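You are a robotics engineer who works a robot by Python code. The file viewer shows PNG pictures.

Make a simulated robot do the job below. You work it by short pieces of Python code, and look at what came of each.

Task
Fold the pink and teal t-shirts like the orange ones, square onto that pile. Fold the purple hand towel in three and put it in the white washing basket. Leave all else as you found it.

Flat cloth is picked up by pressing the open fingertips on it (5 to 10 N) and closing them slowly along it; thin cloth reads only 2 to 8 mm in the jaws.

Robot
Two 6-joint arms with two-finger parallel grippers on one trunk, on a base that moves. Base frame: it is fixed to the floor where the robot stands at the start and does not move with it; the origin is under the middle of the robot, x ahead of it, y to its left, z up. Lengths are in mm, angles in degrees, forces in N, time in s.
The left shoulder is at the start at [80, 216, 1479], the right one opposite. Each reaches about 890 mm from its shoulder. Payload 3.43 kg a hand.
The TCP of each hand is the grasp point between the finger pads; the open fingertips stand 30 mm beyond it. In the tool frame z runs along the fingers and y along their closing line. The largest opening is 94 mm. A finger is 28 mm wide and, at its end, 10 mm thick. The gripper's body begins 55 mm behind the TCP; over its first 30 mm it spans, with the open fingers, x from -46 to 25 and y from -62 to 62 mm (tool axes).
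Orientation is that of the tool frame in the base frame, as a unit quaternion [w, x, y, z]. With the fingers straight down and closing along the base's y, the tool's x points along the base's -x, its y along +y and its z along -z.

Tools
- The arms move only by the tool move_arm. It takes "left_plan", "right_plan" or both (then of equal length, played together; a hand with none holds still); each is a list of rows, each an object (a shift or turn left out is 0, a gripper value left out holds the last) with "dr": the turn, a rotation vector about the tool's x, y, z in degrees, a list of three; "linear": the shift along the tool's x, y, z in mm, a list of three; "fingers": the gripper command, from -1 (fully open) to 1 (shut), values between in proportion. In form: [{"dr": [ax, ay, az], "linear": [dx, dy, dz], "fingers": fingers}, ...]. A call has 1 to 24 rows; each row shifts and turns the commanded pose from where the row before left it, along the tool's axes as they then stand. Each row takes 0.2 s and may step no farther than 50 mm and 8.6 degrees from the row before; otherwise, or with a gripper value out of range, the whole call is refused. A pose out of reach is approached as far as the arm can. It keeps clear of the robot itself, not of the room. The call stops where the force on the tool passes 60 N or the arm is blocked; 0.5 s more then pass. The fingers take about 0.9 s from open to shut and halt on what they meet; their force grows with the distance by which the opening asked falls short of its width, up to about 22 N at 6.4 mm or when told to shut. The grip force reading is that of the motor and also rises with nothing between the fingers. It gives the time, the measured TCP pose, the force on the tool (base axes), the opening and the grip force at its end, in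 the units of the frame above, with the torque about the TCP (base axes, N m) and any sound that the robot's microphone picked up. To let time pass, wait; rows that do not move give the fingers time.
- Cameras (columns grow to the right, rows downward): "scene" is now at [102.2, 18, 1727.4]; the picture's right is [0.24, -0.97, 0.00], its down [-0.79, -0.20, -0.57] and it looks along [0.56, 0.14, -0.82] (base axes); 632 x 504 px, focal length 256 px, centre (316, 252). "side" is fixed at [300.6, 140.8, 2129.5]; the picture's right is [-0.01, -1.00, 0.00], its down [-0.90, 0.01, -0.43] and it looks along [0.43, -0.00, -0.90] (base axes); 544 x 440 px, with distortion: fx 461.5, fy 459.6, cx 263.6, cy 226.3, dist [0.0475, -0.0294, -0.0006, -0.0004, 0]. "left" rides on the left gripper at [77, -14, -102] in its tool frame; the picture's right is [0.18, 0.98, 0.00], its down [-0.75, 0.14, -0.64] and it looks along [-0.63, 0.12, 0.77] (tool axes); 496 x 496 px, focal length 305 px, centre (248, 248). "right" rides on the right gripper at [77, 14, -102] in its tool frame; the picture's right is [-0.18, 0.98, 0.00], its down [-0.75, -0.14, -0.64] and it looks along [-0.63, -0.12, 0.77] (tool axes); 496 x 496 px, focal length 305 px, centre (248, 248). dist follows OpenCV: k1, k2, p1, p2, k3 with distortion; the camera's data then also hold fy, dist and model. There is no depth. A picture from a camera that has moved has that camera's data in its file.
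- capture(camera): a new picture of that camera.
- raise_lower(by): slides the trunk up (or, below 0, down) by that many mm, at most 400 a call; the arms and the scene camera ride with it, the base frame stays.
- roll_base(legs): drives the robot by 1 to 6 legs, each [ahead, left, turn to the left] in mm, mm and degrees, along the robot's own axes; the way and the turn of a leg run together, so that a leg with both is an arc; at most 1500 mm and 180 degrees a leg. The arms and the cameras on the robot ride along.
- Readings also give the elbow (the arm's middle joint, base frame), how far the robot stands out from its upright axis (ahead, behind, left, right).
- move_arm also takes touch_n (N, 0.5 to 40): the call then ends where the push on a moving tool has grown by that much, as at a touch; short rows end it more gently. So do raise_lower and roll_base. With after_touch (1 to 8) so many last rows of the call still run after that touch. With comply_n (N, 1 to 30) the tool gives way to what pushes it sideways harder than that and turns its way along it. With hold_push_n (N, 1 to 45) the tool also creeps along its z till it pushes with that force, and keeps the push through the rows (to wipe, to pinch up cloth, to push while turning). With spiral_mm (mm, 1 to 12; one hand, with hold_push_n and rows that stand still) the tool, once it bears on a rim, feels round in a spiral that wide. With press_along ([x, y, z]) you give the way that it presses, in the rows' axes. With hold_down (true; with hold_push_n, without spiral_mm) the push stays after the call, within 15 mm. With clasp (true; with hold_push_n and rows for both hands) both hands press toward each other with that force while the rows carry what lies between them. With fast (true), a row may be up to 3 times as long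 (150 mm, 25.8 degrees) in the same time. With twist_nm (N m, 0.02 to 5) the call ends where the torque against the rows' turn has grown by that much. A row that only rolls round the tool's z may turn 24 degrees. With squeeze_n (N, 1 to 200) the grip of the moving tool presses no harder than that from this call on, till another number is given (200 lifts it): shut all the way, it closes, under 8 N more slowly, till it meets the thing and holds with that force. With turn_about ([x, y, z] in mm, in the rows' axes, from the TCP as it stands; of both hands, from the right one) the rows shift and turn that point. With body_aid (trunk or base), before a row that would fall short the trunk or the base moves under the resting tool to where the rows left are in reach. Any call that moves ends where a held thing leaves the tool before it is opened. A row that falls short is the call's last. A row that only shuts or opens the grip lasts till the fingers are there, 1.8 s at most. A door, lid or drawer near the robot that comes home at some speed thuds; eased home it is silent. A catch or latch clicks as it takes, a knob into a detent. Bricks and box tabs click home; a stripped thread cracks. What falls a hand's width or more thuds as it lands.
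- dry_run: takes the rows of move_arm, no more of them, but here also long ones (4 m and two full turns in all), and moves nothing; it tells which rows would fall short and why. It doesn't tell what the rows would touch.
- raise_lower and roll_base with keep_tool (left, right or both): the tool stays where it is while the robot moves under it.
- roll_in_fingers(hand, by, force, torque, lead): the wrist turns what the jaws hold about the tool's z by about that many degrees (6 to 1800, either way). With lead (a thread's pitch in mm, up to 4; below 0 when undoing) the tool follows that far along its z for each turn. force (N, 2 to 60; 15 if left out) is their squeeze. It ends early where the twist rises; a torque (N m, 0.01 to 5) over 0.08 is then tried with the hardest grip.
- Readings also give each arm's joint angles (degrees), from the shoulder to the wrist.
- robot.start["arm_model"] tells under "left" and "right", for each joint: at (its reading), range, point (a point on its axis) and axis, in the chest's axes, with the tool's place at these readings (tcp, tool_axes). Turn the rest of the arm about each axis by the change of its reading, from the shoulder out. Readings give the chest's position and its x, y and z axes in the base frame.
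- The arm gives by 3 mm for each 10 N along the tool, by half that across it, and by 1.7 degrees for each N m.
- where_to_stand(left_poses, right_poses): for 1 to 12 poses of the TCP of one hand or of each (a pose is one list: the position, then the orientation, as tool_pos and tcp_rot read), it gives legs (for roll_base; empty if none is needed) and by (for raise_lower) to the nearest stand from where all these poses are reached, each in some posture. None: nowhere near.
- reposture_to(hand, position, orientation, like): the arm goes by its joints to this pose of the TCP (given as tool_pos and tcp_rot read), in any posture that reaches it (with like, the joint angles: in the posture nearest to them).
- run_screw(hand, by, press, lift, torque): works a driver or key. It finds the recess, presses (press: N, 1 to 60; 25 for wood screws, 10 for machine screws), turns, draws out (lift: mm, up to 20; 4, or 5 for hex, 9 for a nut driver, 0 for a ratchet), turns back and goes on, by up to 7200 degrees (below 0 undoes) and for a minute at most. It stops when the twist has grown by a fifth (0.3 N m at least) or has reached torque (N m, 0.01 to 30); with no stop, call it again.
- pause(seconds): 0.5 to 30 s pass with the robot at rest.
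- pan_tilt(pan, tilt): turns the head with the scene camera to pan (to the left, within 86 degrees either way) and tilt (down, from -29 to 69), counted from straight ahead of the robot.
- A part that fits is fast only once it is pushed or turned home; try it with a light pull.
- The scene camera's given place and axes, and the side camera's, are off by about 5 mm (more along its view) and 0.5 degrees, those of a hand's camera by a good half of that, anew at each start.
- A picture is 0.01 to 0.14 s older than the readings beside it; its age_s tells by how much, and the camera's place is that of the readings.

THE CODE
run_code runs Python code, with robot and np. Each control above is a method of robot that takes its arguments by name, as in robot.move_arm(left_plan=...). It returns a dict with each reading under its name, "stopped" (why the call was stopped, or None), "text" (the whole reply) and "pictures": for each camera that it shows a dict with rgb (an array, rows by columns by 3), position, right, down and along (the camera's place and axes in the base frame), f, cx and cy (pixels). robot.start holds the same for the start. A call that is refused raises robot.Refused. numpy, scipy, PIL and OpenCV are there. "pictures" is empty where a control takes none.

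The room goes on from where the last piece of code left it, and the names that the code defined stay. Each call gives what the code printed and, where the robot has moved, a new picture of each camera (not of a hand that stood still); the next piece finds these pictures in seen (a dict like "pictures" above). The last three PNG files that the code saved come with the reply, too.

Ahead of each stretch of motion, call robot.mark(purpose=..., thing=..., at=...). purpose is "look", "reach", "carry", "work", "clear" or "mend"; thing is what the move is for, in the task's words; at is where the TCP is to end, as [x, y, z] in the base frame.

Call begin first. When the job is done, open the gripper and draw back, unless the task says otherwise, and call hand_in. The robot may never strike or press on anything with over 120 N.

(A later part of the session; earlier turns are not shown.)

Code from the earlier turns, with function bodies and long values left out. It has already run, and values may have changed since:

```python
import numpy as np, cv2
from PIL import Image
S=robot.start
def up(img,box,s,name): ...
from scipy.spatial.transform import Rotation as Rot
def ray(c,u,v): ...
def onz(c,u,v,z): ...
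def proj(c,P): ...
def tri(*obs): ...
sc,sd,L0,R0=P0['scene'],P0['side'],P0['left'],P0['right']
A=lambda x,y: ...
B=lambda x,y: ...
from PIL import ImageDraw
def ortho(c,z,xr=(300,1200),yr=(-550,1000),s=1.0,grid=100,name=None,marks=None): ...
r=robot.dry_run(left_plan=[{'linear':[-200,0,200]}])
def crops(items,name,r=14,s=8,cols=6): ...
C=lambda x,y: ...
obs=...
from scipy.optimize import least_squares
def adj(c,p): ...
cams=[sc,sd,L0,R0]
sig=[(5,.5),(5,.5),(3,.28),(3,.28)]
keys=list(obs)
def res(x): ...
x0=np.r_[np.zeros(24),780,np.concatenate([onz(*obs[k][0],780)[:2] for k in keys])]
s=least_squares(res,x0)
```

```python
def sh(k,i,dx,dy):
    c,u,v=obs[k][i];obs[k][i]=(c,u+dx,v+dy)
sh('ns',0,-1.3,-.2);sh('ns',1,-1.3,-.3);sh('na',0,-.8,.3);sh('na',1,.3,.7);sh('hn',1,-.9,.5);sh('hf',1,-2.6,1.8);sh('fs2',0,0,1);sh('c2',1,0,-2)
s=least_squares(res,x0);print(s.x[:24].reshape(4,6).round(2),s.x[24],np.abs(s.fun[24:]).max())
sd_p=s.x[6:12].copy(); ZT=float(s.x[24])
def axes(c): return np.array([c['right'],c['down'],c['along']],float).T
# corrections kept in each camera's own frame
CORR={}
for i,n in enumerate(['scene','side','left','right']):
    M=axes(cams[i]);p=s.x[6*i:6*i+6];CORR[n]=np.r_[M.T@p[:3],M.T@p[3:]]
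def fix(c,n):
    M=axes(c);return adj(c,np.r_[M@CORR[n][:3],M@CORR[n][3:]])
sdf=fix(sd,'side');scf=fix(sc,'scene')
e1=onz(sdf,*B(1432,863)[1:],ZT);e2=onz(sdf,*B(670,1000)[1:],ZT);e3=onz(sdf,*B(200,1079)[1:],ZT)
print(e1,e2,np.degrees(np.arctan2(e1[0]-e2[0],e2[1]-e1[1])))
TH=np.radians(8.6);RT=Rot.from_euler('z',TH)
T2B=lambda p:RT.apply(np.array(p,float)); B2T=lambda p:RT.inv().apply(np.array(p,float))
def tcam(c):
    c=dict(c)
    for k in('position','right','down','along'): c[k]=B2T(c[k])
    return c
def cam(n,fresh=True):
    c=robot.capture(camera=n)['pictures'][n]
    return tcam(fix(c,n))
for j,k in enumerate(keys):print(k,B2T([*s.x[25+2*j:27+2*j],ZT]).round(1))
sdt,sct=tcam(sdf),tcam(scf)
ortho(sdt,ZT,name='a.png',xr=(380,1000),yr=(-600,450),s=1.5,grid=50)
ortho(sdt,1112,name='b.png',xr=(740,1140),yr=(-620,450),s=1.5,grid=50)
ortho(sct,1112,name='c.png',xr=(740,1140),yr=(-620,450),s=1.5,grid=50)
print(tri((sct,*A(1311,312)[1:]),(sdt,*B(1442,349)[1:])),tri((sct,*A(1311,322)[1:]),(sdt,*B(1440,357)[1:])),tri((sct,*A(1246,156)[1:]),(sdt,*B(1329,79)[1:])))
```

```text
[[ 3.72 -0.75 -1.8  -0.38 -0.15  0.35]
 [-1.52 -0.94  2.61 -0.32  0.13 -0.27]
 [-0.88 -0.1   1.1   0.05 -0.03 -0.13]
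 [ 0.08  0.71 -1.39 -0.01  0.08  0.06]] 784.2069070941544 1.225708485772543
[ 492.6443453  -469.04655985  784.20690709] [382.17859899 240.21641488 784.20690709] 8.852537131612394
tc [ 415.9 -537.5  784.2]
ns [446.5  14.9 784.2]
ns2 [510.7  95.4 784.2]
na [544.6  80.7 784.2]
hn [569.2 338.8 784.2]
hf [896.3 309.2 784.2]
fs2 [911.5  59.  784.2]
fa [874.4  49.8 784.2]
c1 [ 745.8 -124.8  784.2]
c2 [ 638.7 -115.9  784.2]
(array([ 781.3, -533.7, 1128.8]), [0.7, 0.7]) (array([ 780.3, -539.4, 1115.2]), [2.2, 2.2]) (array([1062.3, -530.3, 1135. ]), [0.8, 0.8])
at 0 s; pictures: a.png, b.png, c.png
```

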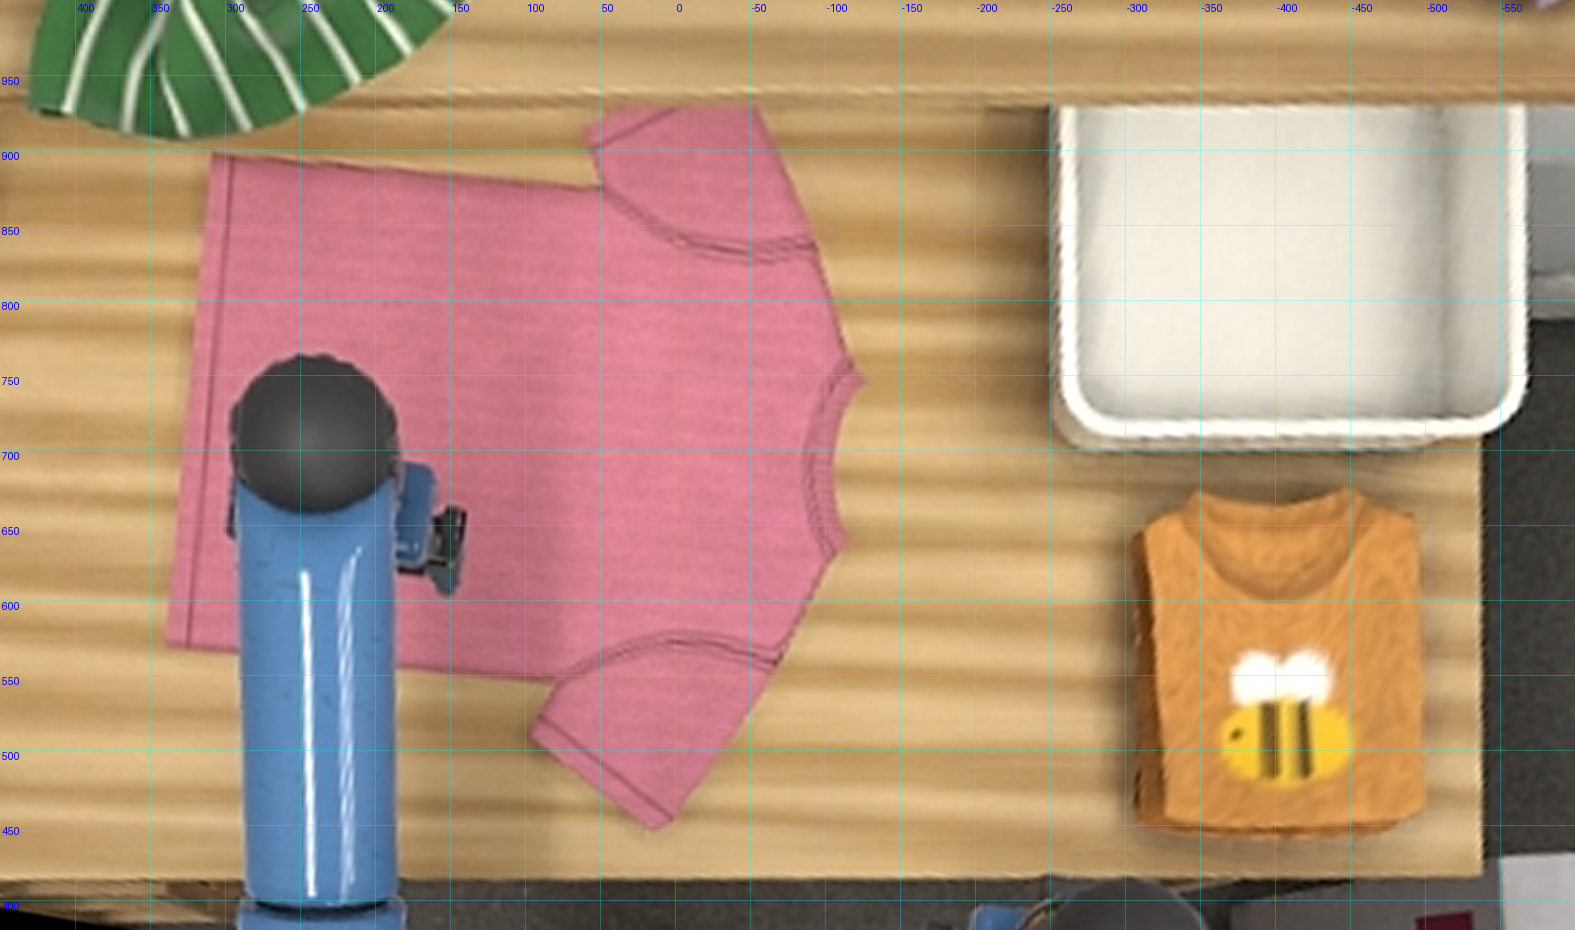

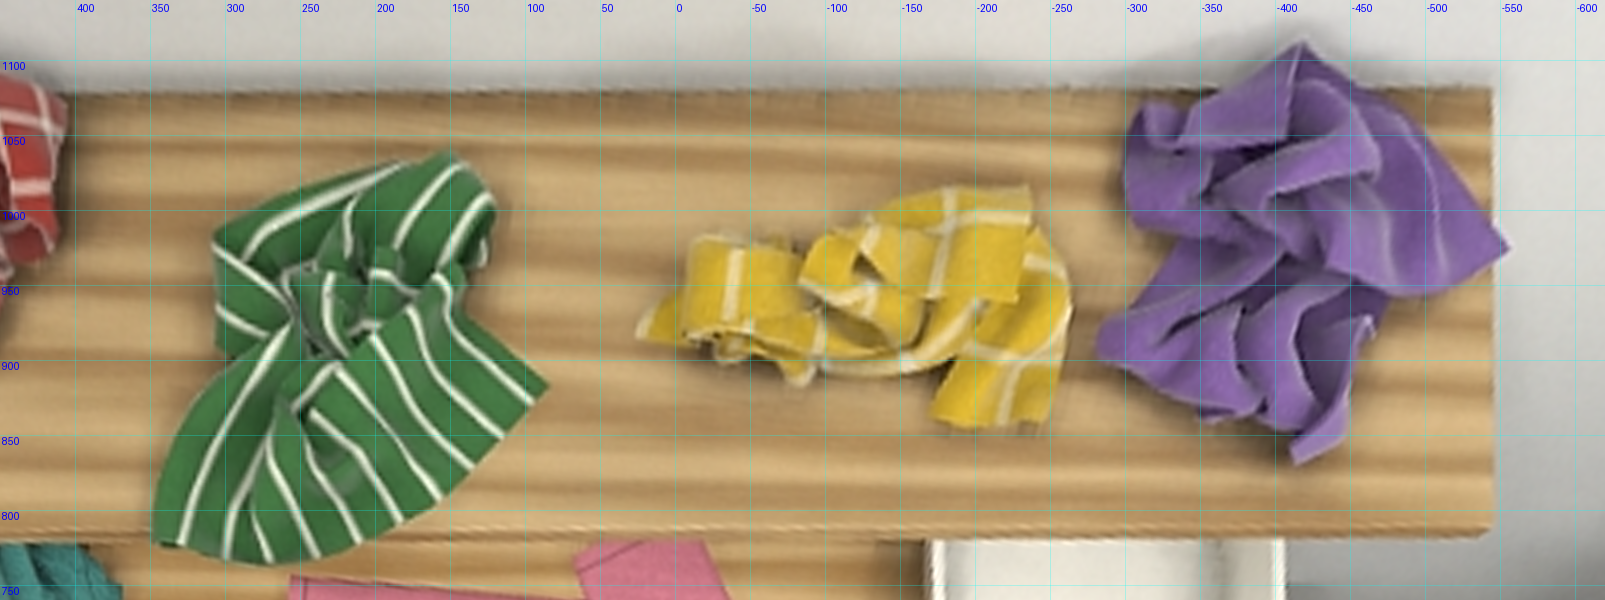

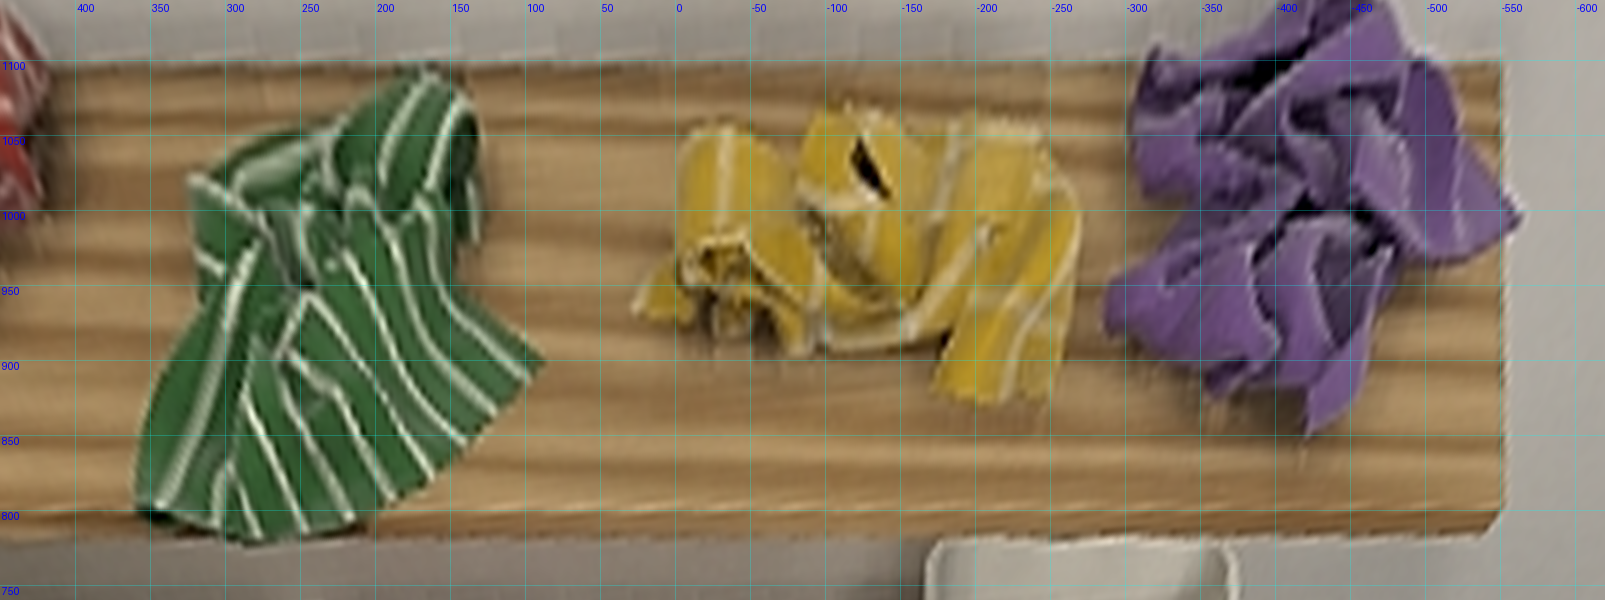

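```python
from scipy.interpolate import PchipInterpolator
from scipy.spatial.transform import Slerp
AM=S['arm_model'];ST=dict(S)
RD=Rot.from_matrix(np.diag([-1.,1,-1]))
def ori(yaw=0,tilt=0,az=0):
    return Rot.from_euler('z',az,degrees=True)*Rot.from_euler('y',-tilt,degrees=True)*Rot.from_euler('z',yaw-az,degrees=True)*RD
def upd(r):
    for k,v in r.items():
        if k not in('pictures',): ST[k]=v
    return r
def cur(h):
    q=ST[h+'_tcp_rot'];R=RT.inv()*Rot.from_quat([q[1],q[2],q[3],q[0]])
    return B2T(ST[h+'_tool_pos'])+R.apply([0,0,30]),R
def chest():
    return B2T(ST['chest position']),RT.inv()*Rot.from_matrix(np.array(ST['chest axes']).T)
JI=[0,1,3,4,5,6]
def rodr(a,t):
    K=np.array([[0,-a[2],a[1]],[a[2],0,-a[0]],[-a[1],a[0],0]]);return np.eye(3)+np.sin(t)*K+(1-np.cos(t))*K@K
def fk(h,q):
    m=AM[h];R=np.eye(3);t=np.zeros(3);pts=[];axs=[]
    for j,qq in zip(JI,q):
        p=np.array(m['point'][j]);a=np.array(m['axis'][j]);pts.append(R@p+t);axs.append(R@a)
        Rj=rodr(a,np.radians(qq-m['at'][j]));t=R@(p-Rj@p)+t;R=R@Rj
    return R@np.array(m['tcp'])+t,R@np.array(m['tool_axes']).T,np.array(pts),np.array(axs)
def ik(h,tip,R,ch,q0):
    cp,cR=ch;Rc=(cR.inv()*R);p=cR.inv().apply(np.array(tip)-cp)-Rc.apply([0,0,30]);Rm=Rc.as_matrix()
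    lo,hi=np.array([AM[h]['range'][j] for j in JI]).T;q=np.array(q0,float)
    for it in range(80):
        a,b,pts,axs=fk(h,q);e=np.r_[p-a,200*Rot.from_matrix(Rm@b.T).as_rotvec()]
        if np.linalg.norm(e)<.05:break
        J=np.r_[np.cross(axs,a-pts).T,200*axs.T]
        dq=np.degrees(np.linalg.solve(J.T@J+100*np.eye(6),J.T@e));dq*=min(1,15/np.abs(dq).max());q=np.clip(q+dq,lo,hi)
    return q,np.linalg.norm(e),cR.apply(pts)+cp
def qnow(h): return np.array(ST[h+'_joint angles'])[JI]
def spheres(tip,R,pts):
    el,wr=pts[2],pts[4];out=[(el+(wr-el)*f,48) for f in np.linspace(0,1,7)]
    T=lambda v:np.array(tip)+R.apply(np.array(v,float)-[0,0,30])
    out+=[(T([0,0,-160]),42),(T([0,0,-120]),42),(T([-10,45,-80]),35),(T([-10,-45,-80]),35),(T([77,0,-105]),32)]
    return out
def boxd(p,lo,hi): return np.linalg.norm(np.maximum(0,np.maximum(np.array(lo)-p,p-np.array(hi))))
BOX={'shelf':([781,-537,1110],[1070,1100,1137]),'table':([415,-537,750],[1070,1100,ZT]),'wall':([1065,-2000,0],[1200,2000,2500]),'basket':([690,-540,ZT],[1050,-235,875]),'green':([755,130,1110],[800,350,1150])}
def clear(sp):
    return min((round(boxd(p,*BOX[k])-r),k) for p,r in sp for k in BOX)
def test(h,tip,R,ch=None,q0=None):
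    q,e,pts=ik(h,tip,R,ch or chest(),qnow(h) if q0 is None else q0)
    return q.round(0),round(e,1),clear(spheres(tip,R,pts))
def stand(u,v,dz,hd=0): return np.array([u,v,1478.6+dz]),Rot.from_euler('z',hd,degrees=True)
HC=np.array([732.7,324.]);aa=np.array([-.0908,-.9959]);bb=np.array([.9959,-.0908])
def M(s_,t_,h=0): return np.r_[HC+aa*s_+bb*t_,ZT+h]
for dz in(-90,-120,-200):
  ch=stand(160,100,dz);print(dz)
  for h,p,R in[('left',M(20,-140),ori(-95)),('left',M(20,-88,55),ori(-95)),('left',M(20,-30,5),ori(-95)),('right',M(328,-228),ori(85)),('right',M(328,-88,125),ori(85)),('right',M(328,60,5),ori(85)),
     ('left',M(25,150),ori(-5,35,-5)),('right',M(318,225),ori(-5,35,-5)),('right',M(318,88,125),ori(-5,35,-5))]:
    print('  ',h,p.round(),*test(h,p,R,ch))
```

```text
-90
   left [591. 317. 784.] [  0.  -1.  96.   0. -95. -95.] 0.0 (75, 'table')
   left [643. 312. 839.] [  -1.    8.   96.    0. -104.  -94.] 0.0 (69, 'green')
   left [701. 307. 789.] [ -1.  17.  74.   0. -91. -94.] 0.0 (53, 'green')
   right [476.  18. 784.] [-30. -13. 109.   0. -95. -55.] 0.0 (75, 'table')
   right [615.   5. 909.] [ -18.    9.  107.    0. -115.  -67.] 6.6 (115, 'shelf')
   right [763.  -8. 789.] [-12.  32.  51.   0. -83. -73.] 0.0 (40, 'shelf')
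   left [880. 285. 784.] [ -2.  29.  47.   3. -41.  -4.] 0.0 (34, 'table')
   right [928. -13. 784.] [-12.  53.   2. -21. -22.  33.] 16.8 (34, 'table')
   right [791.  -1. 909.] [-17.  14.  93. -13. -74.  22.] 0.0 (66, 'shelf')
-120
   left [591. 317. 784.] [   0.   -1.  101.    0. -101.  -95.] 0.0 (75, 'table')
   left [643. 312. 839.] [  -1.    9.  100.    0. -109.  -94.] 0.0 (69, 'green')
   left [701. 307. 789.] [ -1.  17.  80.   0. -97. -94.] 0.0 (53, 'green')
   right [476.  18. 784.] [ -30.  -13.  114.    0. -101.  -55.] 0.0 (75, 'table')
   right [615.   5. 909.] [ -18.   11.  111.    0. -115.  -67.] 33.8 (115, 'shelf')
   right [763.  -8. 789.] [-12.  31.  58.   0. -89. -73.] 0.0 (40, 'shelf')
   left [880. 285. 784.] [ -2.  27.  57.   2. -48.  -4.] 0.0 (34, 'table')
   right [928. -13. 784.] [-12.  47.  20. -17. -34.  28.] 0.0 (34, 'table')
   right [791.  -1. 909.] [-17.  15.  97. -13. -79.  21.] 0.0 (66, 'shelf')
-200
   left [591. 317. 784.] [   0.    2.  113.    0. -115.  -95.] 0.7 (75, 'table')
   left [643. 312. 839.] [  -1.   13.  110.    0. -115.  -94.] 40.4 (69, 'green')
   left [701. 307. 789.] [  -1.   19.   92.    0. -111.  -94.] 0.0 (53, 'green')
   right [476.  18. 784.] [ -30.  -11.  126.    0. -115.  -55.] 2.6 (75, 'table')
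   right [615.   5. 909.] [ -18.   19.  120.    0. -115.  -67.] 117.0 (115, 'shelf')
   right [763.  -8. 789.] [ -12.   31.   73.    0. -104.  -73.] 0.0 (40, 'shelf')
   left [880. 285. 784.] [ -2.  25.  74.   2. -64.  -3.] 0.0 (34, 'table')
   right [928. -13. 784.] [-12.  37.  53. -11. -57.  20.] 0.0 (34, 'table')
   right [791.  -1. 909.] [-17.  19. 106. -12. -92.  18.] 0.0 (66, 'shelf')
at 0 s; pictures: none, as the robot has not moved
```

```python
def rep(r=None):
    if r is not None and r.get('stopped'): print('STOPPED',r['stopped'])
    for h in('left','right'):
        p,R=cur(h);print(h,'tip',p.round(1),'z',R.apply([0,0,1]).round(2),'y',R.apply([0,1,0]).round(2),'w',ST[h+'_grip_width'],'g',ST[h+'_grasp_force'],'F',B2T(ST[h+'_wrist_force']).round(1),'q',qnow(h).round(0))
    print('chest',chest()[0].round(),'t',ST['time_s'])
def mark(purpose,thing,tip):
    robot.mark(purpose=purpose,thing=thing,at=[float(x) for x in T2B(np.array(tip)+[0,0,30]).round()])
mark('reach','pink t-shirt',M(20,-140,60))
r=upd(robot.raise_lower(by=-120));rep(r)
r=upd(robot.roll_base(legs=[[148,114,8.8]],keep_tool='left'));print(r['text']);rep(r)
```

```text
left tip [584.8 196.6 850.2] z [ 0.  0. -1.] y [0.15 0.99 0.  ] w 94.1 g 0.1 F [-2.7  0.9  0.6] q [   8.   20.   87.    0. -106.   -8.]
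right tip [ 347.8 -177.7  850.5] z [ 0. -0. -1.] y [0.15 0.99 0.  ] w 94.1 g 0.1 F [-0.8  0.2  1.3] q [ -18.   -6.  119.   -0. -113.   18.]
chest [   0.    0. 1358.] t 2.0
time_s: 6.8
left_tool_pos: [547.5, 284.1, 879.4]
left_tcp_rot: [0.0, -0.003, 1.0, 0.002]
left_wrist_force: [-1.7, 0.7, 1.4]
left_torque: [0.03, -0.25, 0.3]
left_grip_width: 94.1
left_grasp_force: 0.0
left_joint angles: [-19.6, 3.9, 0.0, 108.1, -0.2, -112.1, 10.9]
left_elbow: [245.0, 341.0, 1000.0]
right_tool_pos: [522.9, 62.1, 879.8]
right_tcp_rot: [0.001, -0.078, 0.997, 0.0]
right_wrist_force: [0.4, 0.2, 2.0]
right_torque: [0.09, 0.11, 0.07]
right_grip_width: 94.1
right_grasp_force: 0.0
right_joint angles: [-17.7, -6.3, 0.0, 119.4, -0.1, -113.1, 17.7]
right_elbow: [248.0, -75.0, 994.0]
trunk travel left (down, up): [-690.0, 150.0]
robot x, y, heading: [138.7, 124.9, 9.0]
stands out: [480.0, 380.0, 380.0, 380.0]
chest position: [138.6, 126.2, 1358.5]
chest axes: [[0.9878, 0.1557, -0.0002], [-0.1557, 0.9878, 0.0003], [0.0002, -0.0003, 1.0]]
head pan, tilt: [14.0, 55.0]
left tip [583.8 199.2 849.4] z [ 0.  0. -1.] y [0.14 0.99 0.  ] w 94.1 g 0.0 F [-1.6  0.9  1.4] q [ -20.    4.  108.   -0. -112.   11.]
right tip [526.4 -16.8 849.8] z [ 0. -0. -1.] y [-0.01  1.   -0.  ] w 94.1 g 0.0 F [0.4 0.1 2. ] q [ -18.   -6.  119.   -0. -113.   18.]
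chest [ 156.  104. 1358.] t 6.8
at 7 s; pictures: scene, right, left, side
```

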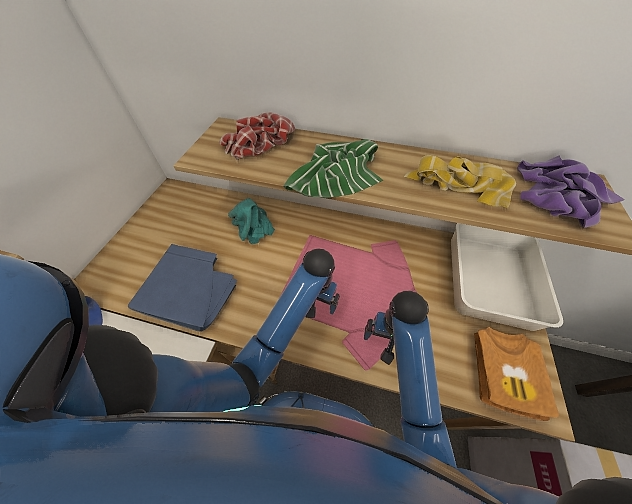

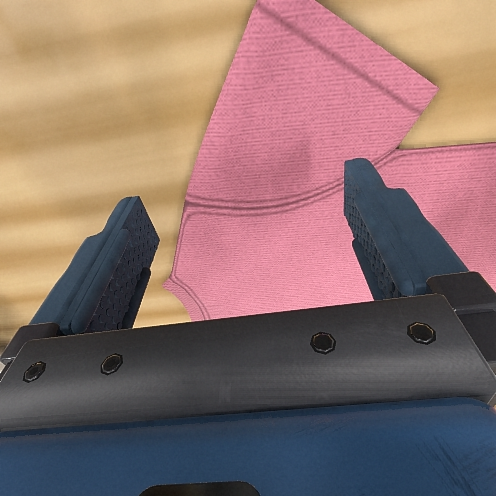

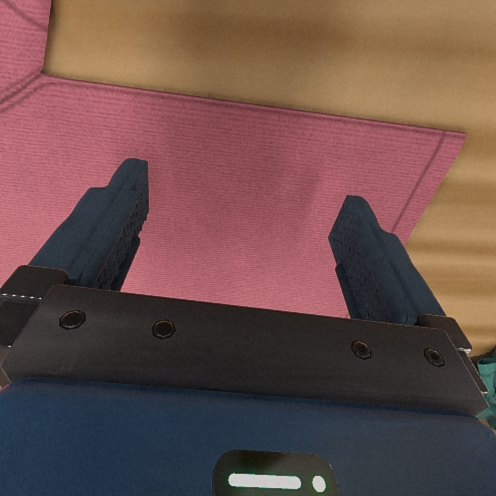

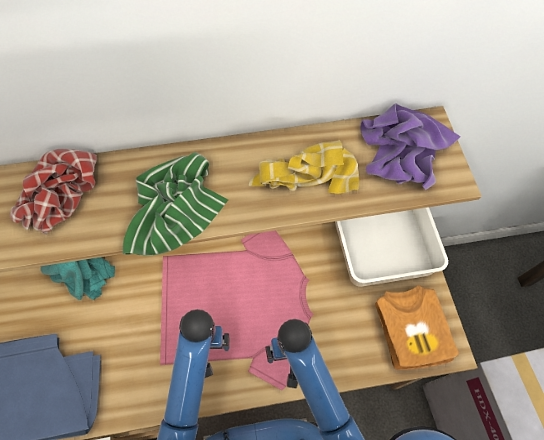

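```python
def cams_now(names=('scene','side','left','right')):
    return {n:tcam(fix(robot.capture(camera=n)['pictures'][n],n)) for n in names}
K=cams_now()
print('hem',onz(K['left'],467,133,ZT).round(1),'armpit',onz(K['left'],43,72,ZT).round(1),onz(K['right'],398,148,ZT).round(1),'cuff low',onz(K['right'],438,89,ZT).round(1),'collar',onz(K['right'],162,285,ZT).round(1))
print(tri((K['left'],43,72),(K['right'],398,148)))
up(K['scene']['rgb'],(440,210,600,440),5,'a.png')
ortho(K['right'],ZT,name='b.png',xr=(400,700),yr=(-150,150),s=2.5,grid=50)
def g(w): return float(np.clip(1-2*w/94.,-1,1))
WC={'left':94.,'right':94.}
def build(wps,step=35,astep=8,smooth=True):
    # wps: list of dicts with 'left'/'right': (tip,R,w) and optional n/step ; returns dense poses per hand
    hands=[h for h in('left','right') if any(h in w for w in wps)]
    key={h:[(*cur(h),WC[h])] for h in hands};ns=[]
    for w in wps:
        n=1
        for h in hands:
            p0,R0_,w0=key[h][-1];t=w.get(h,(None,None,None));t=tuple(t)+(None,)*(3-len(t))
            p=p0 if t[0] is None else np.array(t[0],float);R=R0_ if t[1] is None else t[1];ww=w0 if t[2] is None else t[2]
            key[h].append((p,R,ww))
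            n=max(n,int(np.ceil(np.linalg.norm(p-p0)/w.get('step',step)-1e-6)),int(np.ceil(np.degrees((R0_.inv()*R).magnitude())/astep-1e-6)))
        ns.append(max(n,w.get('n',1)))
    t=np.r_[0,np.cumsum(ns)];tt=np.arange(t[-1]+1);out={}
    for h in hands:
        Pk=np.array([k[0] for k in key[h]])
        Pd=PchipInterpolator(t,Pk)(tt) if smooth and len(t)>2 else np.stack([np.interp(tt,t,Pk[:,i]) for i in range(3)],1)
        out[h]=(Pd,Slerp(t,Rot.concatenate([k[1] for k in key[h]]))(tt),np.interp(tt,t,[k[2] for k in key[h]]))
    return out
def torows(D):
    rows={}
    for h,(Pd,Rd,W) in D.items():
        tcp=Pd-Rd.apply([0,0,30]);rows[h]=[]
        for i in range(len(Pd)-1):
            rows[h].append({'linear':[float(x) for x in Rd[i].inv().apply(tcp[i+1]-tcp[i])],'dr':[float(x) for x in np.degrees((Rd[i].inv()*Rd[i+1]).as_rotvec())],'fingers':g(W[i+1])})
    return rows
def check(D,ch=None,verbose=True):
    ch=ch or chest();ok=True;SP={}
    for h,(Pd,Rd,W) in D.items():
        q=qnow(h);worst=(999,'');em=0;dq=0;SP[h]=[];qs=[]
        for i in range(len(Pd)):
            q2,e,pts=ik(h,Pd[i],Rd[i],ch,q);dq=max(dq,np.abs(q2-q).max());q=q2;em=max(em,e);qs.append(q)
            sp=spheres(Pd[i],Rd[i],pts);SP[h].append(sp);worst=min(worst,clear(sp)+(i,))
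        qs=np.array(qs)
        if verbose: print(h,'rows',len(Pd)-1,'ikerr %.1f'%em,'maxdq %.0f'%dq,'clear',worst,'qend',q.round(0),'q6',qs[:,4].min().round(),qs[:,4].max().round(),'elb',qs[:,2].min().round(),qs[:,2].max().round())
        ok&=em<4 and worst[0]>5
    n=len(next(iter(SP.values())))
    for h in('left','right'):
        if h not in SP:
            p,R=cur(h);SP[h]=[spheres(p,R,ik(h,p,R,ch,qnow(h))[2])]*n
    hh=min(np.linalg.norm(a[0]-b[0])-a[1]-b[1] for i in range(n) for a in SP['left'][i] for b in SP['right'][i])
    if verbose: print('hand-hand %.0f'%hh)
    return ok and hh>0
def go(wps,dry=False,force=False,step=35,smooth=True,**kw):
    D=build(wps,step=step,smooth=smooth);ok=check(D)
    if dry: return D
    if not(ok or force): raise RuntimeError('check failed')
    rows=torows(D);n=len(next(iter(rows.values())));k=int(np.ceil(n/24));cuts=np.linspace(0,n,k+1).round().astype(int)
    for a,b in zip(cuts[:-1],cuts[1:]):
        r=upd(robot.move_arm(**{h+'_plan':rows[h][a:b] for h in rows},**kw))
        for h in rows: WC[h]=float(D[h][2][b])
        if r.get('stopped'): break
    for l in r['text'].split('\n'):
        if l.split(':')[0] not in S or 'sound' in l: print('  >',l)
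    rep(r);return r
D=go([dict(left=(M(20,-140,15),ori(-95),36),right=(M(328,-226,15),ori(85),36))],dry=True)
```

```text
hem [568.6 338.8 784.2] armpit [543.7  81.4 784.2] [543.9  81.1 784.2] cuff low [511.3  99.4 784.2] collar [ 641.  -118.4  784.2]
(array([543.9,  81.2, 783.9]), [0.1, 0.1])
left rows 11 ikerr 0.0 maxdq 10 clear (90, 'table', 11) qend [  -1.    0.  103.    0. -103.  -94.] q6 -112.0 -103.0 elb 103.0 108.0
right rows 11 ikerr 0.0 maxdq 7 clear (90, 'table', 11) qend [ -28.  -13.  116.   -0. -103.  -57.] q6 -113.0 -103.0 elb 116.0 119.0
hand-hand 65
at 7 s; pictures: a.png, b.png
```

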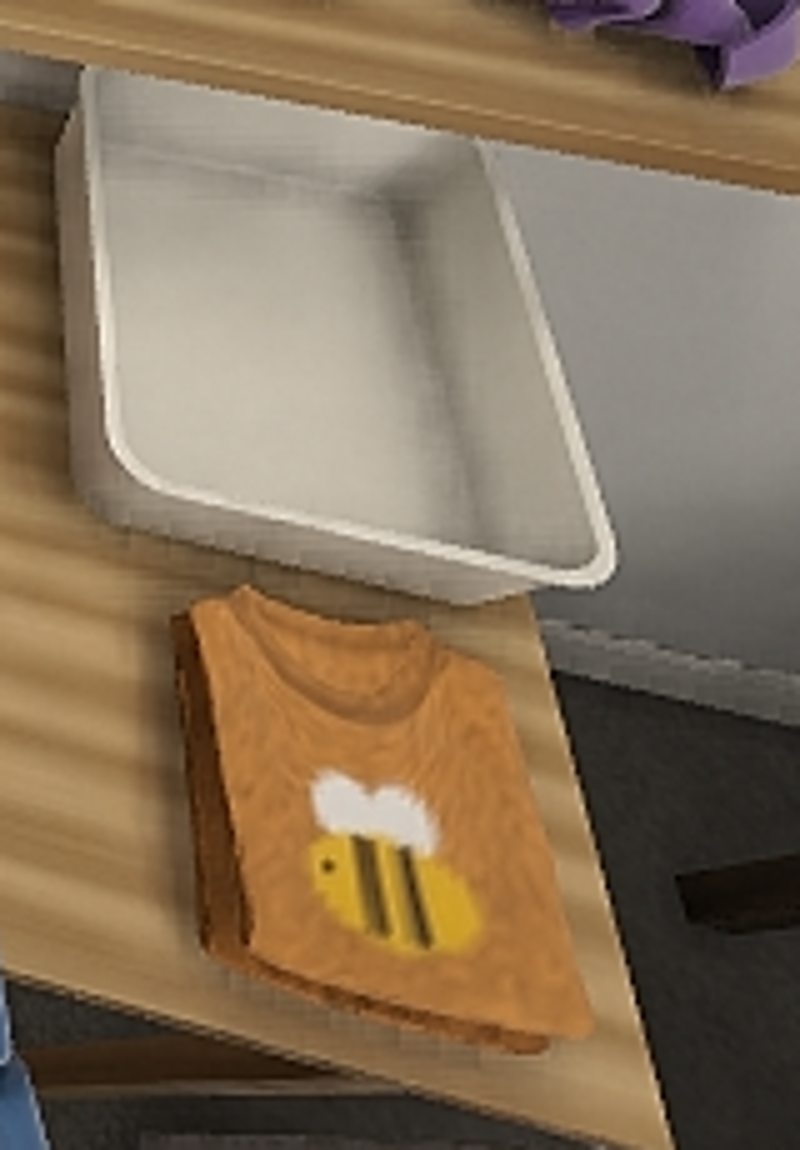

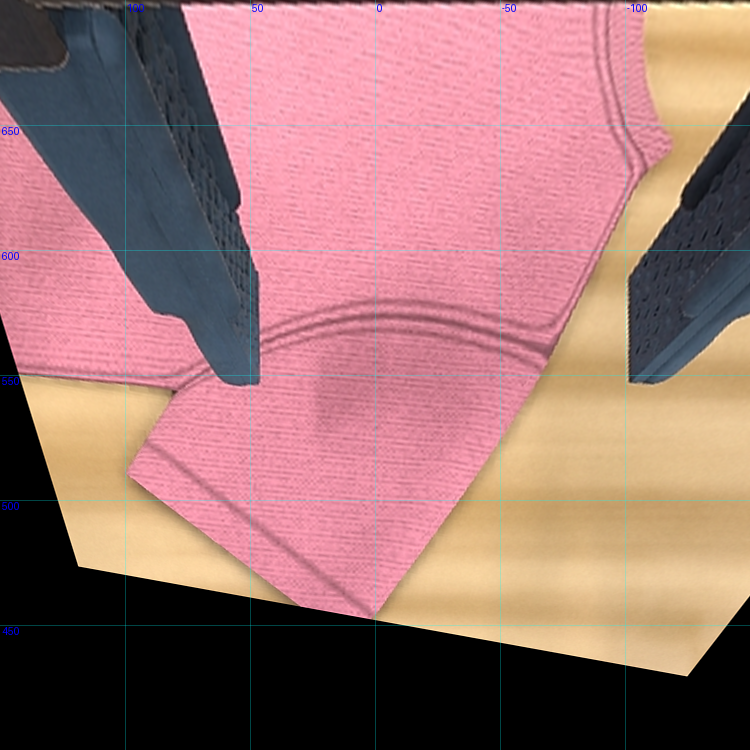

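```python
mark('reach','pink t-shirt',M(20,-140,0))
r=go([dict(left=(M(20,-140,25),ori(-85),44),right=(M(334,-230,25),ori(77),44)),dict(left=(M(20,-140,5),ori(-95),36),right=(M(334,-230,5),ori(85),36),n=2)])
def press(hands,n=5,f=7,**kw):
    r=upd(robot.move_arm(**{h+'_plan':[{'fingers':g(WC[h])}]*n for h in hands},hold_push_n=f,**kw));extra(r);rep(r);return r
def extra(r):
    for l in r['text'].split('\n'):
        if l.split(':')[0] not in S or 'sound' in l: print('  >',l)
r=press(['left','right'])
```

```text
left rows 12 ikerr 0.0 maxdq 11 clear (80, 'table', 12) qend [  -1.    0.  101.    0. -102.  -94.] q6 -112.0 -102.0 elb 101.0 109.0
right rows 12 ikerr 0.0 maxdq 8 clear (80, 'table', 12) qend [ -27.  -14.  115.   -0. -101.  -57.] q6 -113.0 -101.0 elb 115.0 122.0
hand-hand 65
  > left joints allow a turn about the tool's z of: [70.0, -260.0]
  > right joints allow a turn about the tool's z of: [230.0, -110.0]
left tip [591.4 316.9 789.1] z [-0.   -0.01 -1.  ] y [ 1.   -0.08 -0.  ] w 36.0 g 0.1 F [-2.   0.6  0.9] q [  -1.    0.  101.    0. -102.  -94.]
right tip [472.8  12.4 789. ] z [-0.  0. -1.] y [-1.    0.08  0.  ] w 36.0 g 0.1 F [0.1 0.2 0.7] q [ -27.  -14.  116.    0. -101.  -58.]
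chest [ 156.  104. 1358.] t 9.5
  > left_mean force: [-1.02, 1.32, 1.68]
  > right_mean force: [-0.4, 0.46, 2.0]
  > left joints allow a turn about the tool's z of: [70.0, -260.0]
  > right joints allow a turn about the tool's z of: [230.0, -110.0]
left tip [591.4 316.7 782.6] z [ 0. -0. -1.] y [ 1.   -0.08  0.  ] w 36.0 g 0.1 F [-1.3  1.4  3.8] q [  -1.    0.  100.    0. -100.  -94.]
right tip [473.2  12.6 782.4] z [ 0.  0. -1.] y [-1.    0.08  0.  ] w 36.0 g 0.1 F [-0.2 -0.3  6.5] q [ -27.  -14.  114.    0. -100.  -58.]
chest [ 155.  104. 1359.] t 10.8
at 11 s; pictures: scene, right, left, side
```

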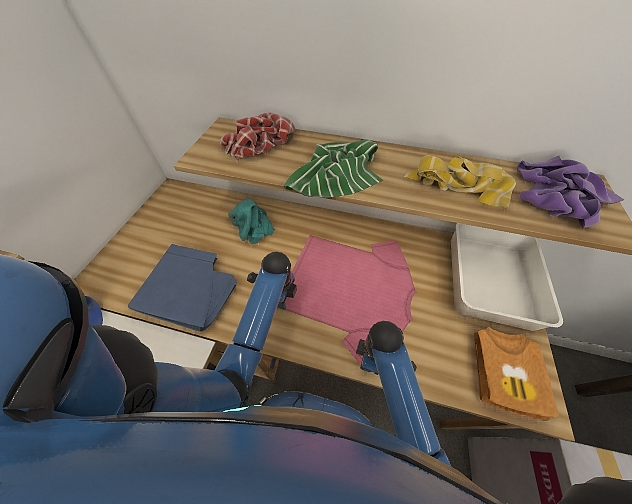

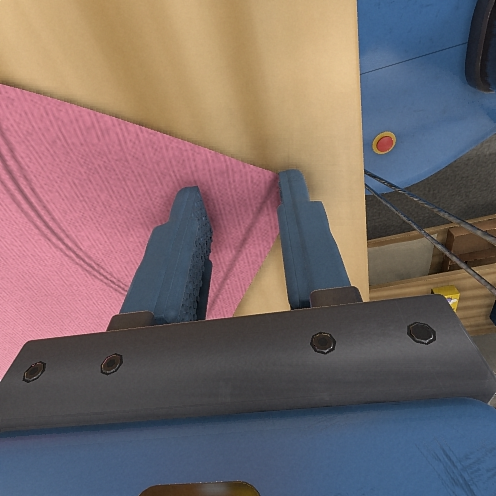

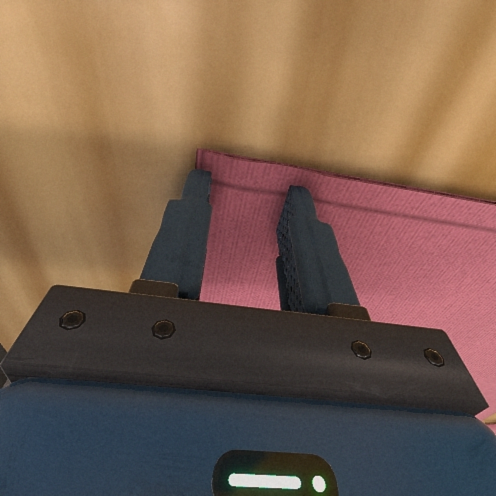

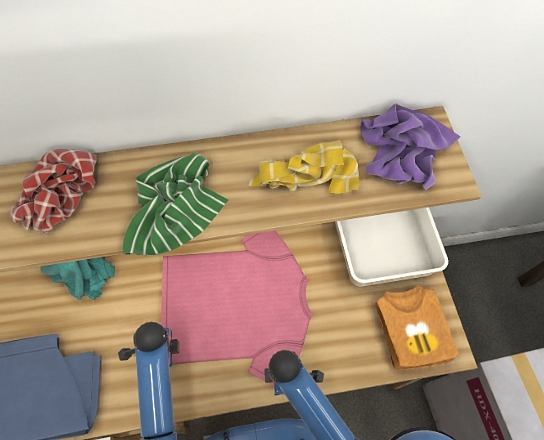

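```python
ZT=782.5
BOX['table']=([415,-537,750],[1070,1100,ZT])
def pinch(shift,f=7,pre=2,post=3,dw=6,**kw):
    # shift: {hand: table-frame vector that the TCP moves while closing}
    n=int(np.ceil((max(WC[h] for h in shift)-12)/dw))+1;plans={}
    for h,v in shift.items():
        _,R=cur(h);d=R.inv().apply(np.r_[v[:2],0])/(n+1)
        ws=list(np.linspace(WC[h],12,n)[1:])+[0]
        W=[WC[h]]*pre+ws+[0]*(post+1)
        plans[h+'_plan']=[{'fingers':g(w),'linear':[float(x) for x in (d if pre<i<=pre+n+1 else 0*d)]} for i,w in enumerate(W)]
        WC[h]=0.
    r=upd(robot.move_arm(**plans,hold_push_n=f,**kw));extra(r);rep(r);return r
def extra(r):
    for l in r['text'].split('\n'):
        if (l.split(':')[0] not in S and 'joints allow' not in l) or 'sound' in l: print('  >',l)
r=pinch({'left':bb*17,'right':bb*17})
```

```text
> left_mean force: [-4.93, -0.35, 7.12]
  > right_mean force: [-3.39, -0.41, 7.74]
left tip [607.1 315.5 782.5] z [-0. -0. -1.] y [ 1.   -0.08 -0.  ] w 4.5 g 15.2 F [-4.8  1.1  6.7] q [  -1.    3.   97.    0. -100.  -94.]
right tip [488.6  11.3 782.5] z [-0. -0. -1.] y [-1.    0.08  0.  ] w 4.5 g 6.7 F [-3.5  0.   7.7] q [ -25.  -12.  112.    0. -101.  -60.]
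chest [ 154.  104. 1358.] t 16.1
at 16 s; pictures: scene, right, left, side
```

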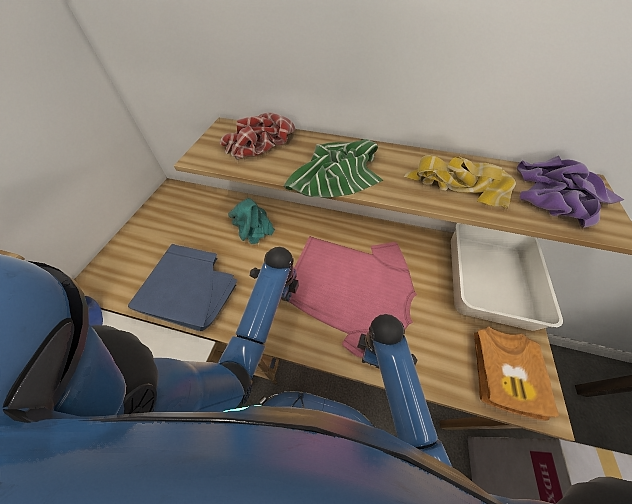

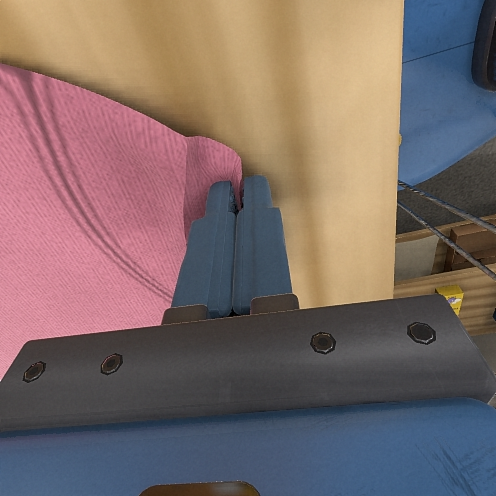

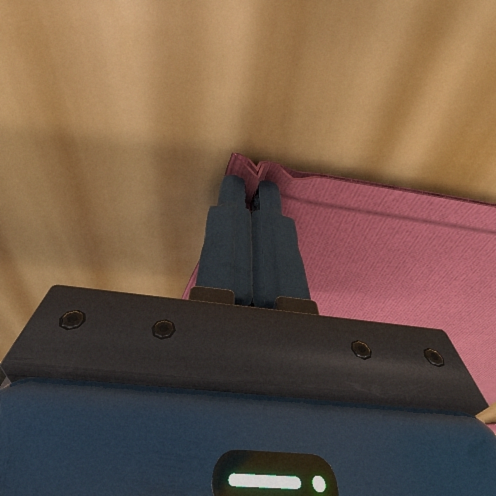

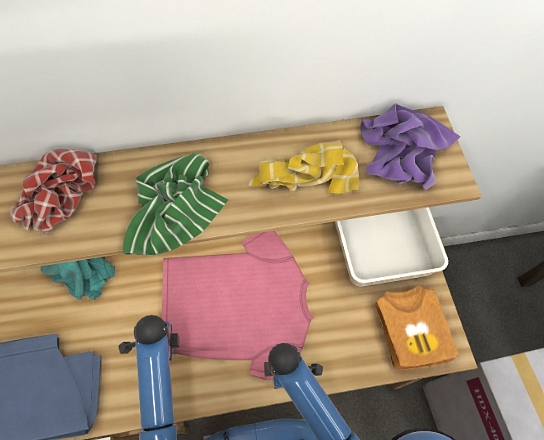

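```python
K=cams_now();rep()
ortho(K['side'],ZT,name='a.png',xr=(400,1000),yr=(-250,450),s=1.6,grid=50)
def side_by(ims,name):
    W=sum(i.width for i in ims);H=max(i.height for i in ims);o=Image.new('RGB',(W,H));x=0
    for i in ims:o.paste(i,(x,0));x+=i.width
    o.save(name)
def zoom(c,box,s):
    x0,y0,x1,y1=box
    return Image.fromarray(c['rgb'][y0:y1,x0:x1]).resize((int((x1-x0)*s),int((y1-y0)*s)),Image.BICUBIC)
side_by([zoom(K['left'],(170,120,350,300),3.5),zoom(K['right'],(150,110,330,290),3.5)],'b.png')
```

```text
left tip [607.1 315.5 782.5] z [-0. -0. -1.] y [ 1.   -0.08 -0.  ] w 4.5 g 15.2 F [-4.8  1.1  6.7] q [  -1.    3.   97.    0. -100.  -94.]
right tip [488.6  11.3 782.5] z [-0. -0. -1.] y [-1.    0.08  0.  ] w 4.5 g 6.7 F [-3.5  0.   7.7] q [ -25.  -12.  112.    0. -101.  -60.]
chest [ 154.  104. 1358.] t 16.1
at 16 s; pictures: a.png, b.png
```

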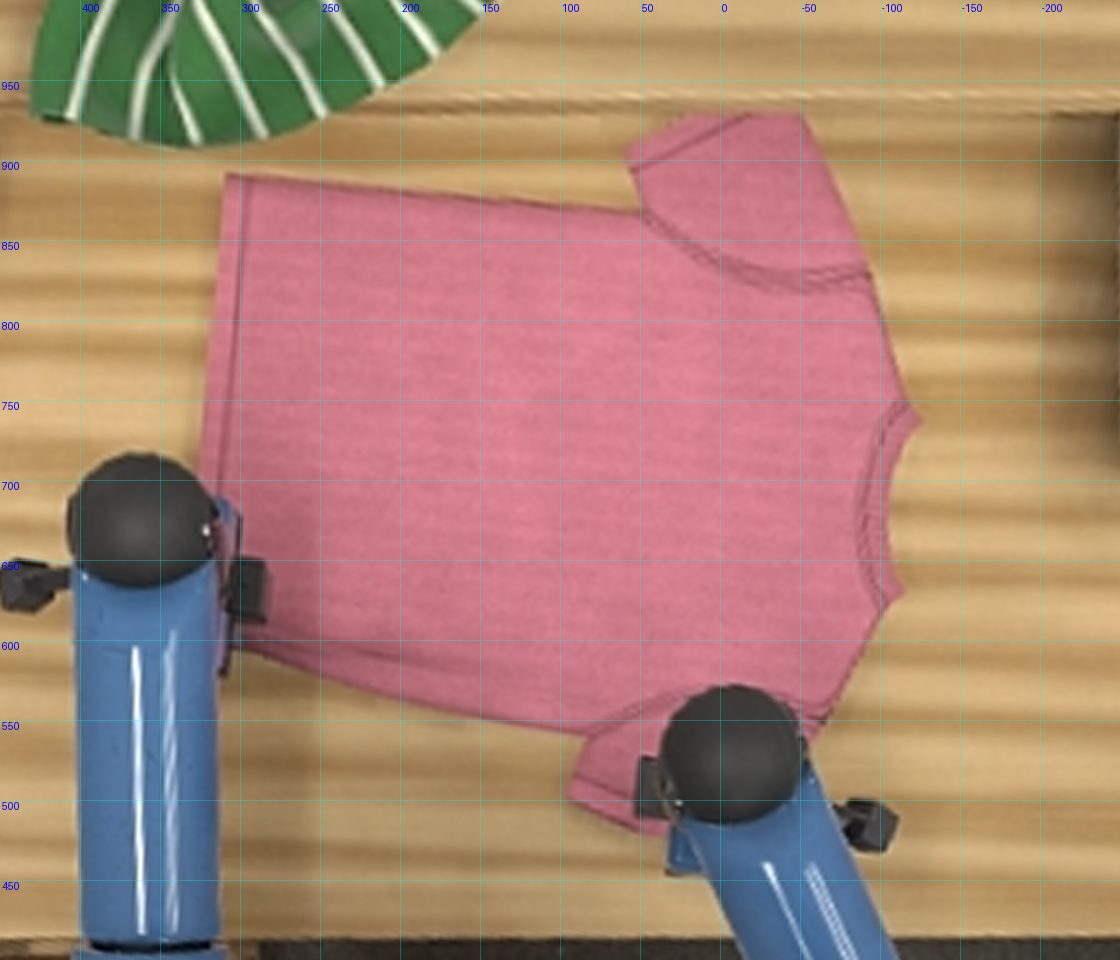

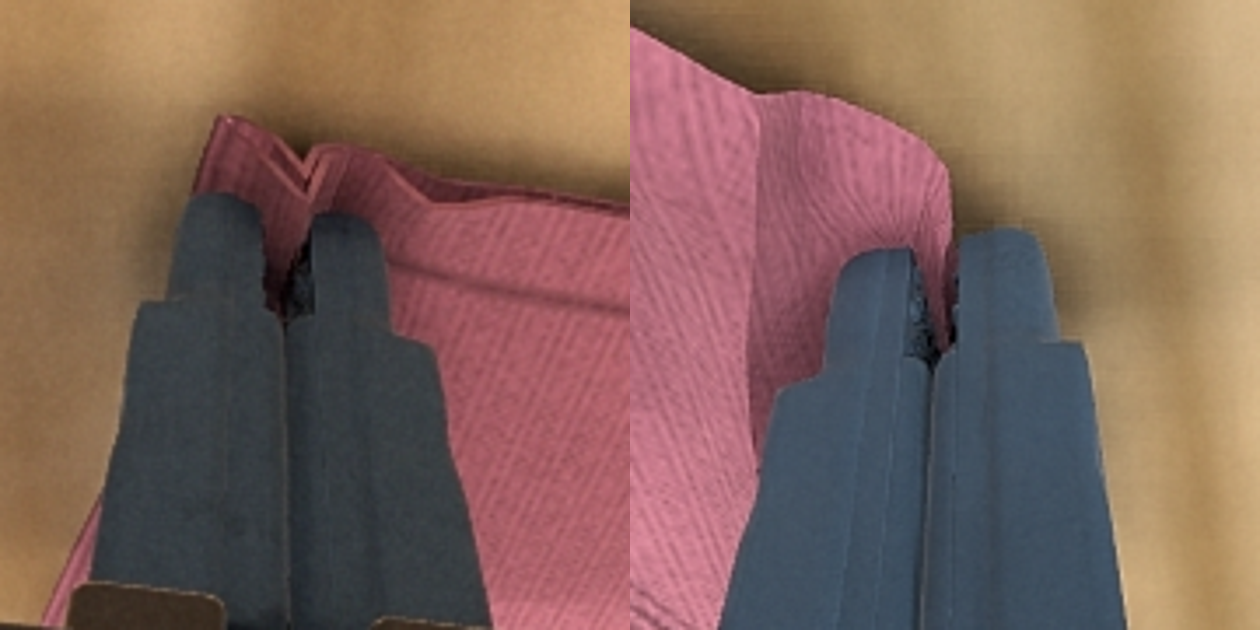

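```python
HC=np.array([725.5,323.3]);aa=np.array([683.5,-120])-HC;aa/=np.linalg.norm(aa);bb=np.array([-aa[1],aa[0]])
def toM(p): d=np.array(p[:2])-HC;return np.array([d@aa,d@bb]).round(1)
print(toM(cur('left')[0]),toM(cur('right')[0]))
sl,sr=toM(cur('left')[0])[0],toM(cur('right')[0])[0]
mark('work','pink t-shirt',M(sl,-44,10))
r=go([dict(left=(M(sl,-106,26),ori(-95)),right=(M(sr,-168,72),ori(85,8))),
      dict(left=(M(sl,-82,43),ori(-95,-3)),right=(M(sr,-90,113),ori(85,11))),
      dict(left=(M(sl,-58,32),ori(-95,-8)),right=(M(sr,-14,74),ori(85,-1))),
      dict(left=(M(sl,-46,13),ori(-95,-14)),right=(M(sr,26,15),ori(85,-14)))],step=20)
K=cams_now(['side','scene'])
side_by([ortho(K[n],ZT,xr=(450,950),yr=(-200,400),s=1.3,grid=50) for n in K],'a.png')
```

```text
[  18.9 -117.2] [ 332.9 -206.5]
left rows 19 ikerr 0.0 maxdq 4 clear (34, 'green', 16) qend [  -2.   24.   69.    0. -107.  -94.] q6 -109.0 -100.0 elb 69.0 99.0
right rows 19 ikerr 0.0 maxdq 12 clear (19, 'shelf', 17) qend [ -10.   34.   52.    3. -100.  -74.] q6 -112.0 -100.0 elb 52.0 123.0
hand-hand 210
  > left joints allow a turn about the tool's z of: [70.0, -260.0]
  > right joints allow a turn about the tool's z of: [240.0, -90.0]
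left tip [678.6 308.7 793.6] z [-0.24  0.   -0.97] y [ 0.97 -0.09 -0.24] w 4.5 g 14.5 F [-2.5  2.  -1.1] q [  -2.   24.   69.    0. -107.  -94.]
right tip [721.2 -12.  795.2] z [-0.24 -0.   -0.97] y [-0.97  0.09  0.24] w 4.5 g 6.8 F [-1.2  1.5  0.5] q [ -10.   34.   52.    2. -100.  -74.]
chest [ 156.  104. 1358.] t 20.5
at 21 s; pictures: scene, right, left, side, a.png
```

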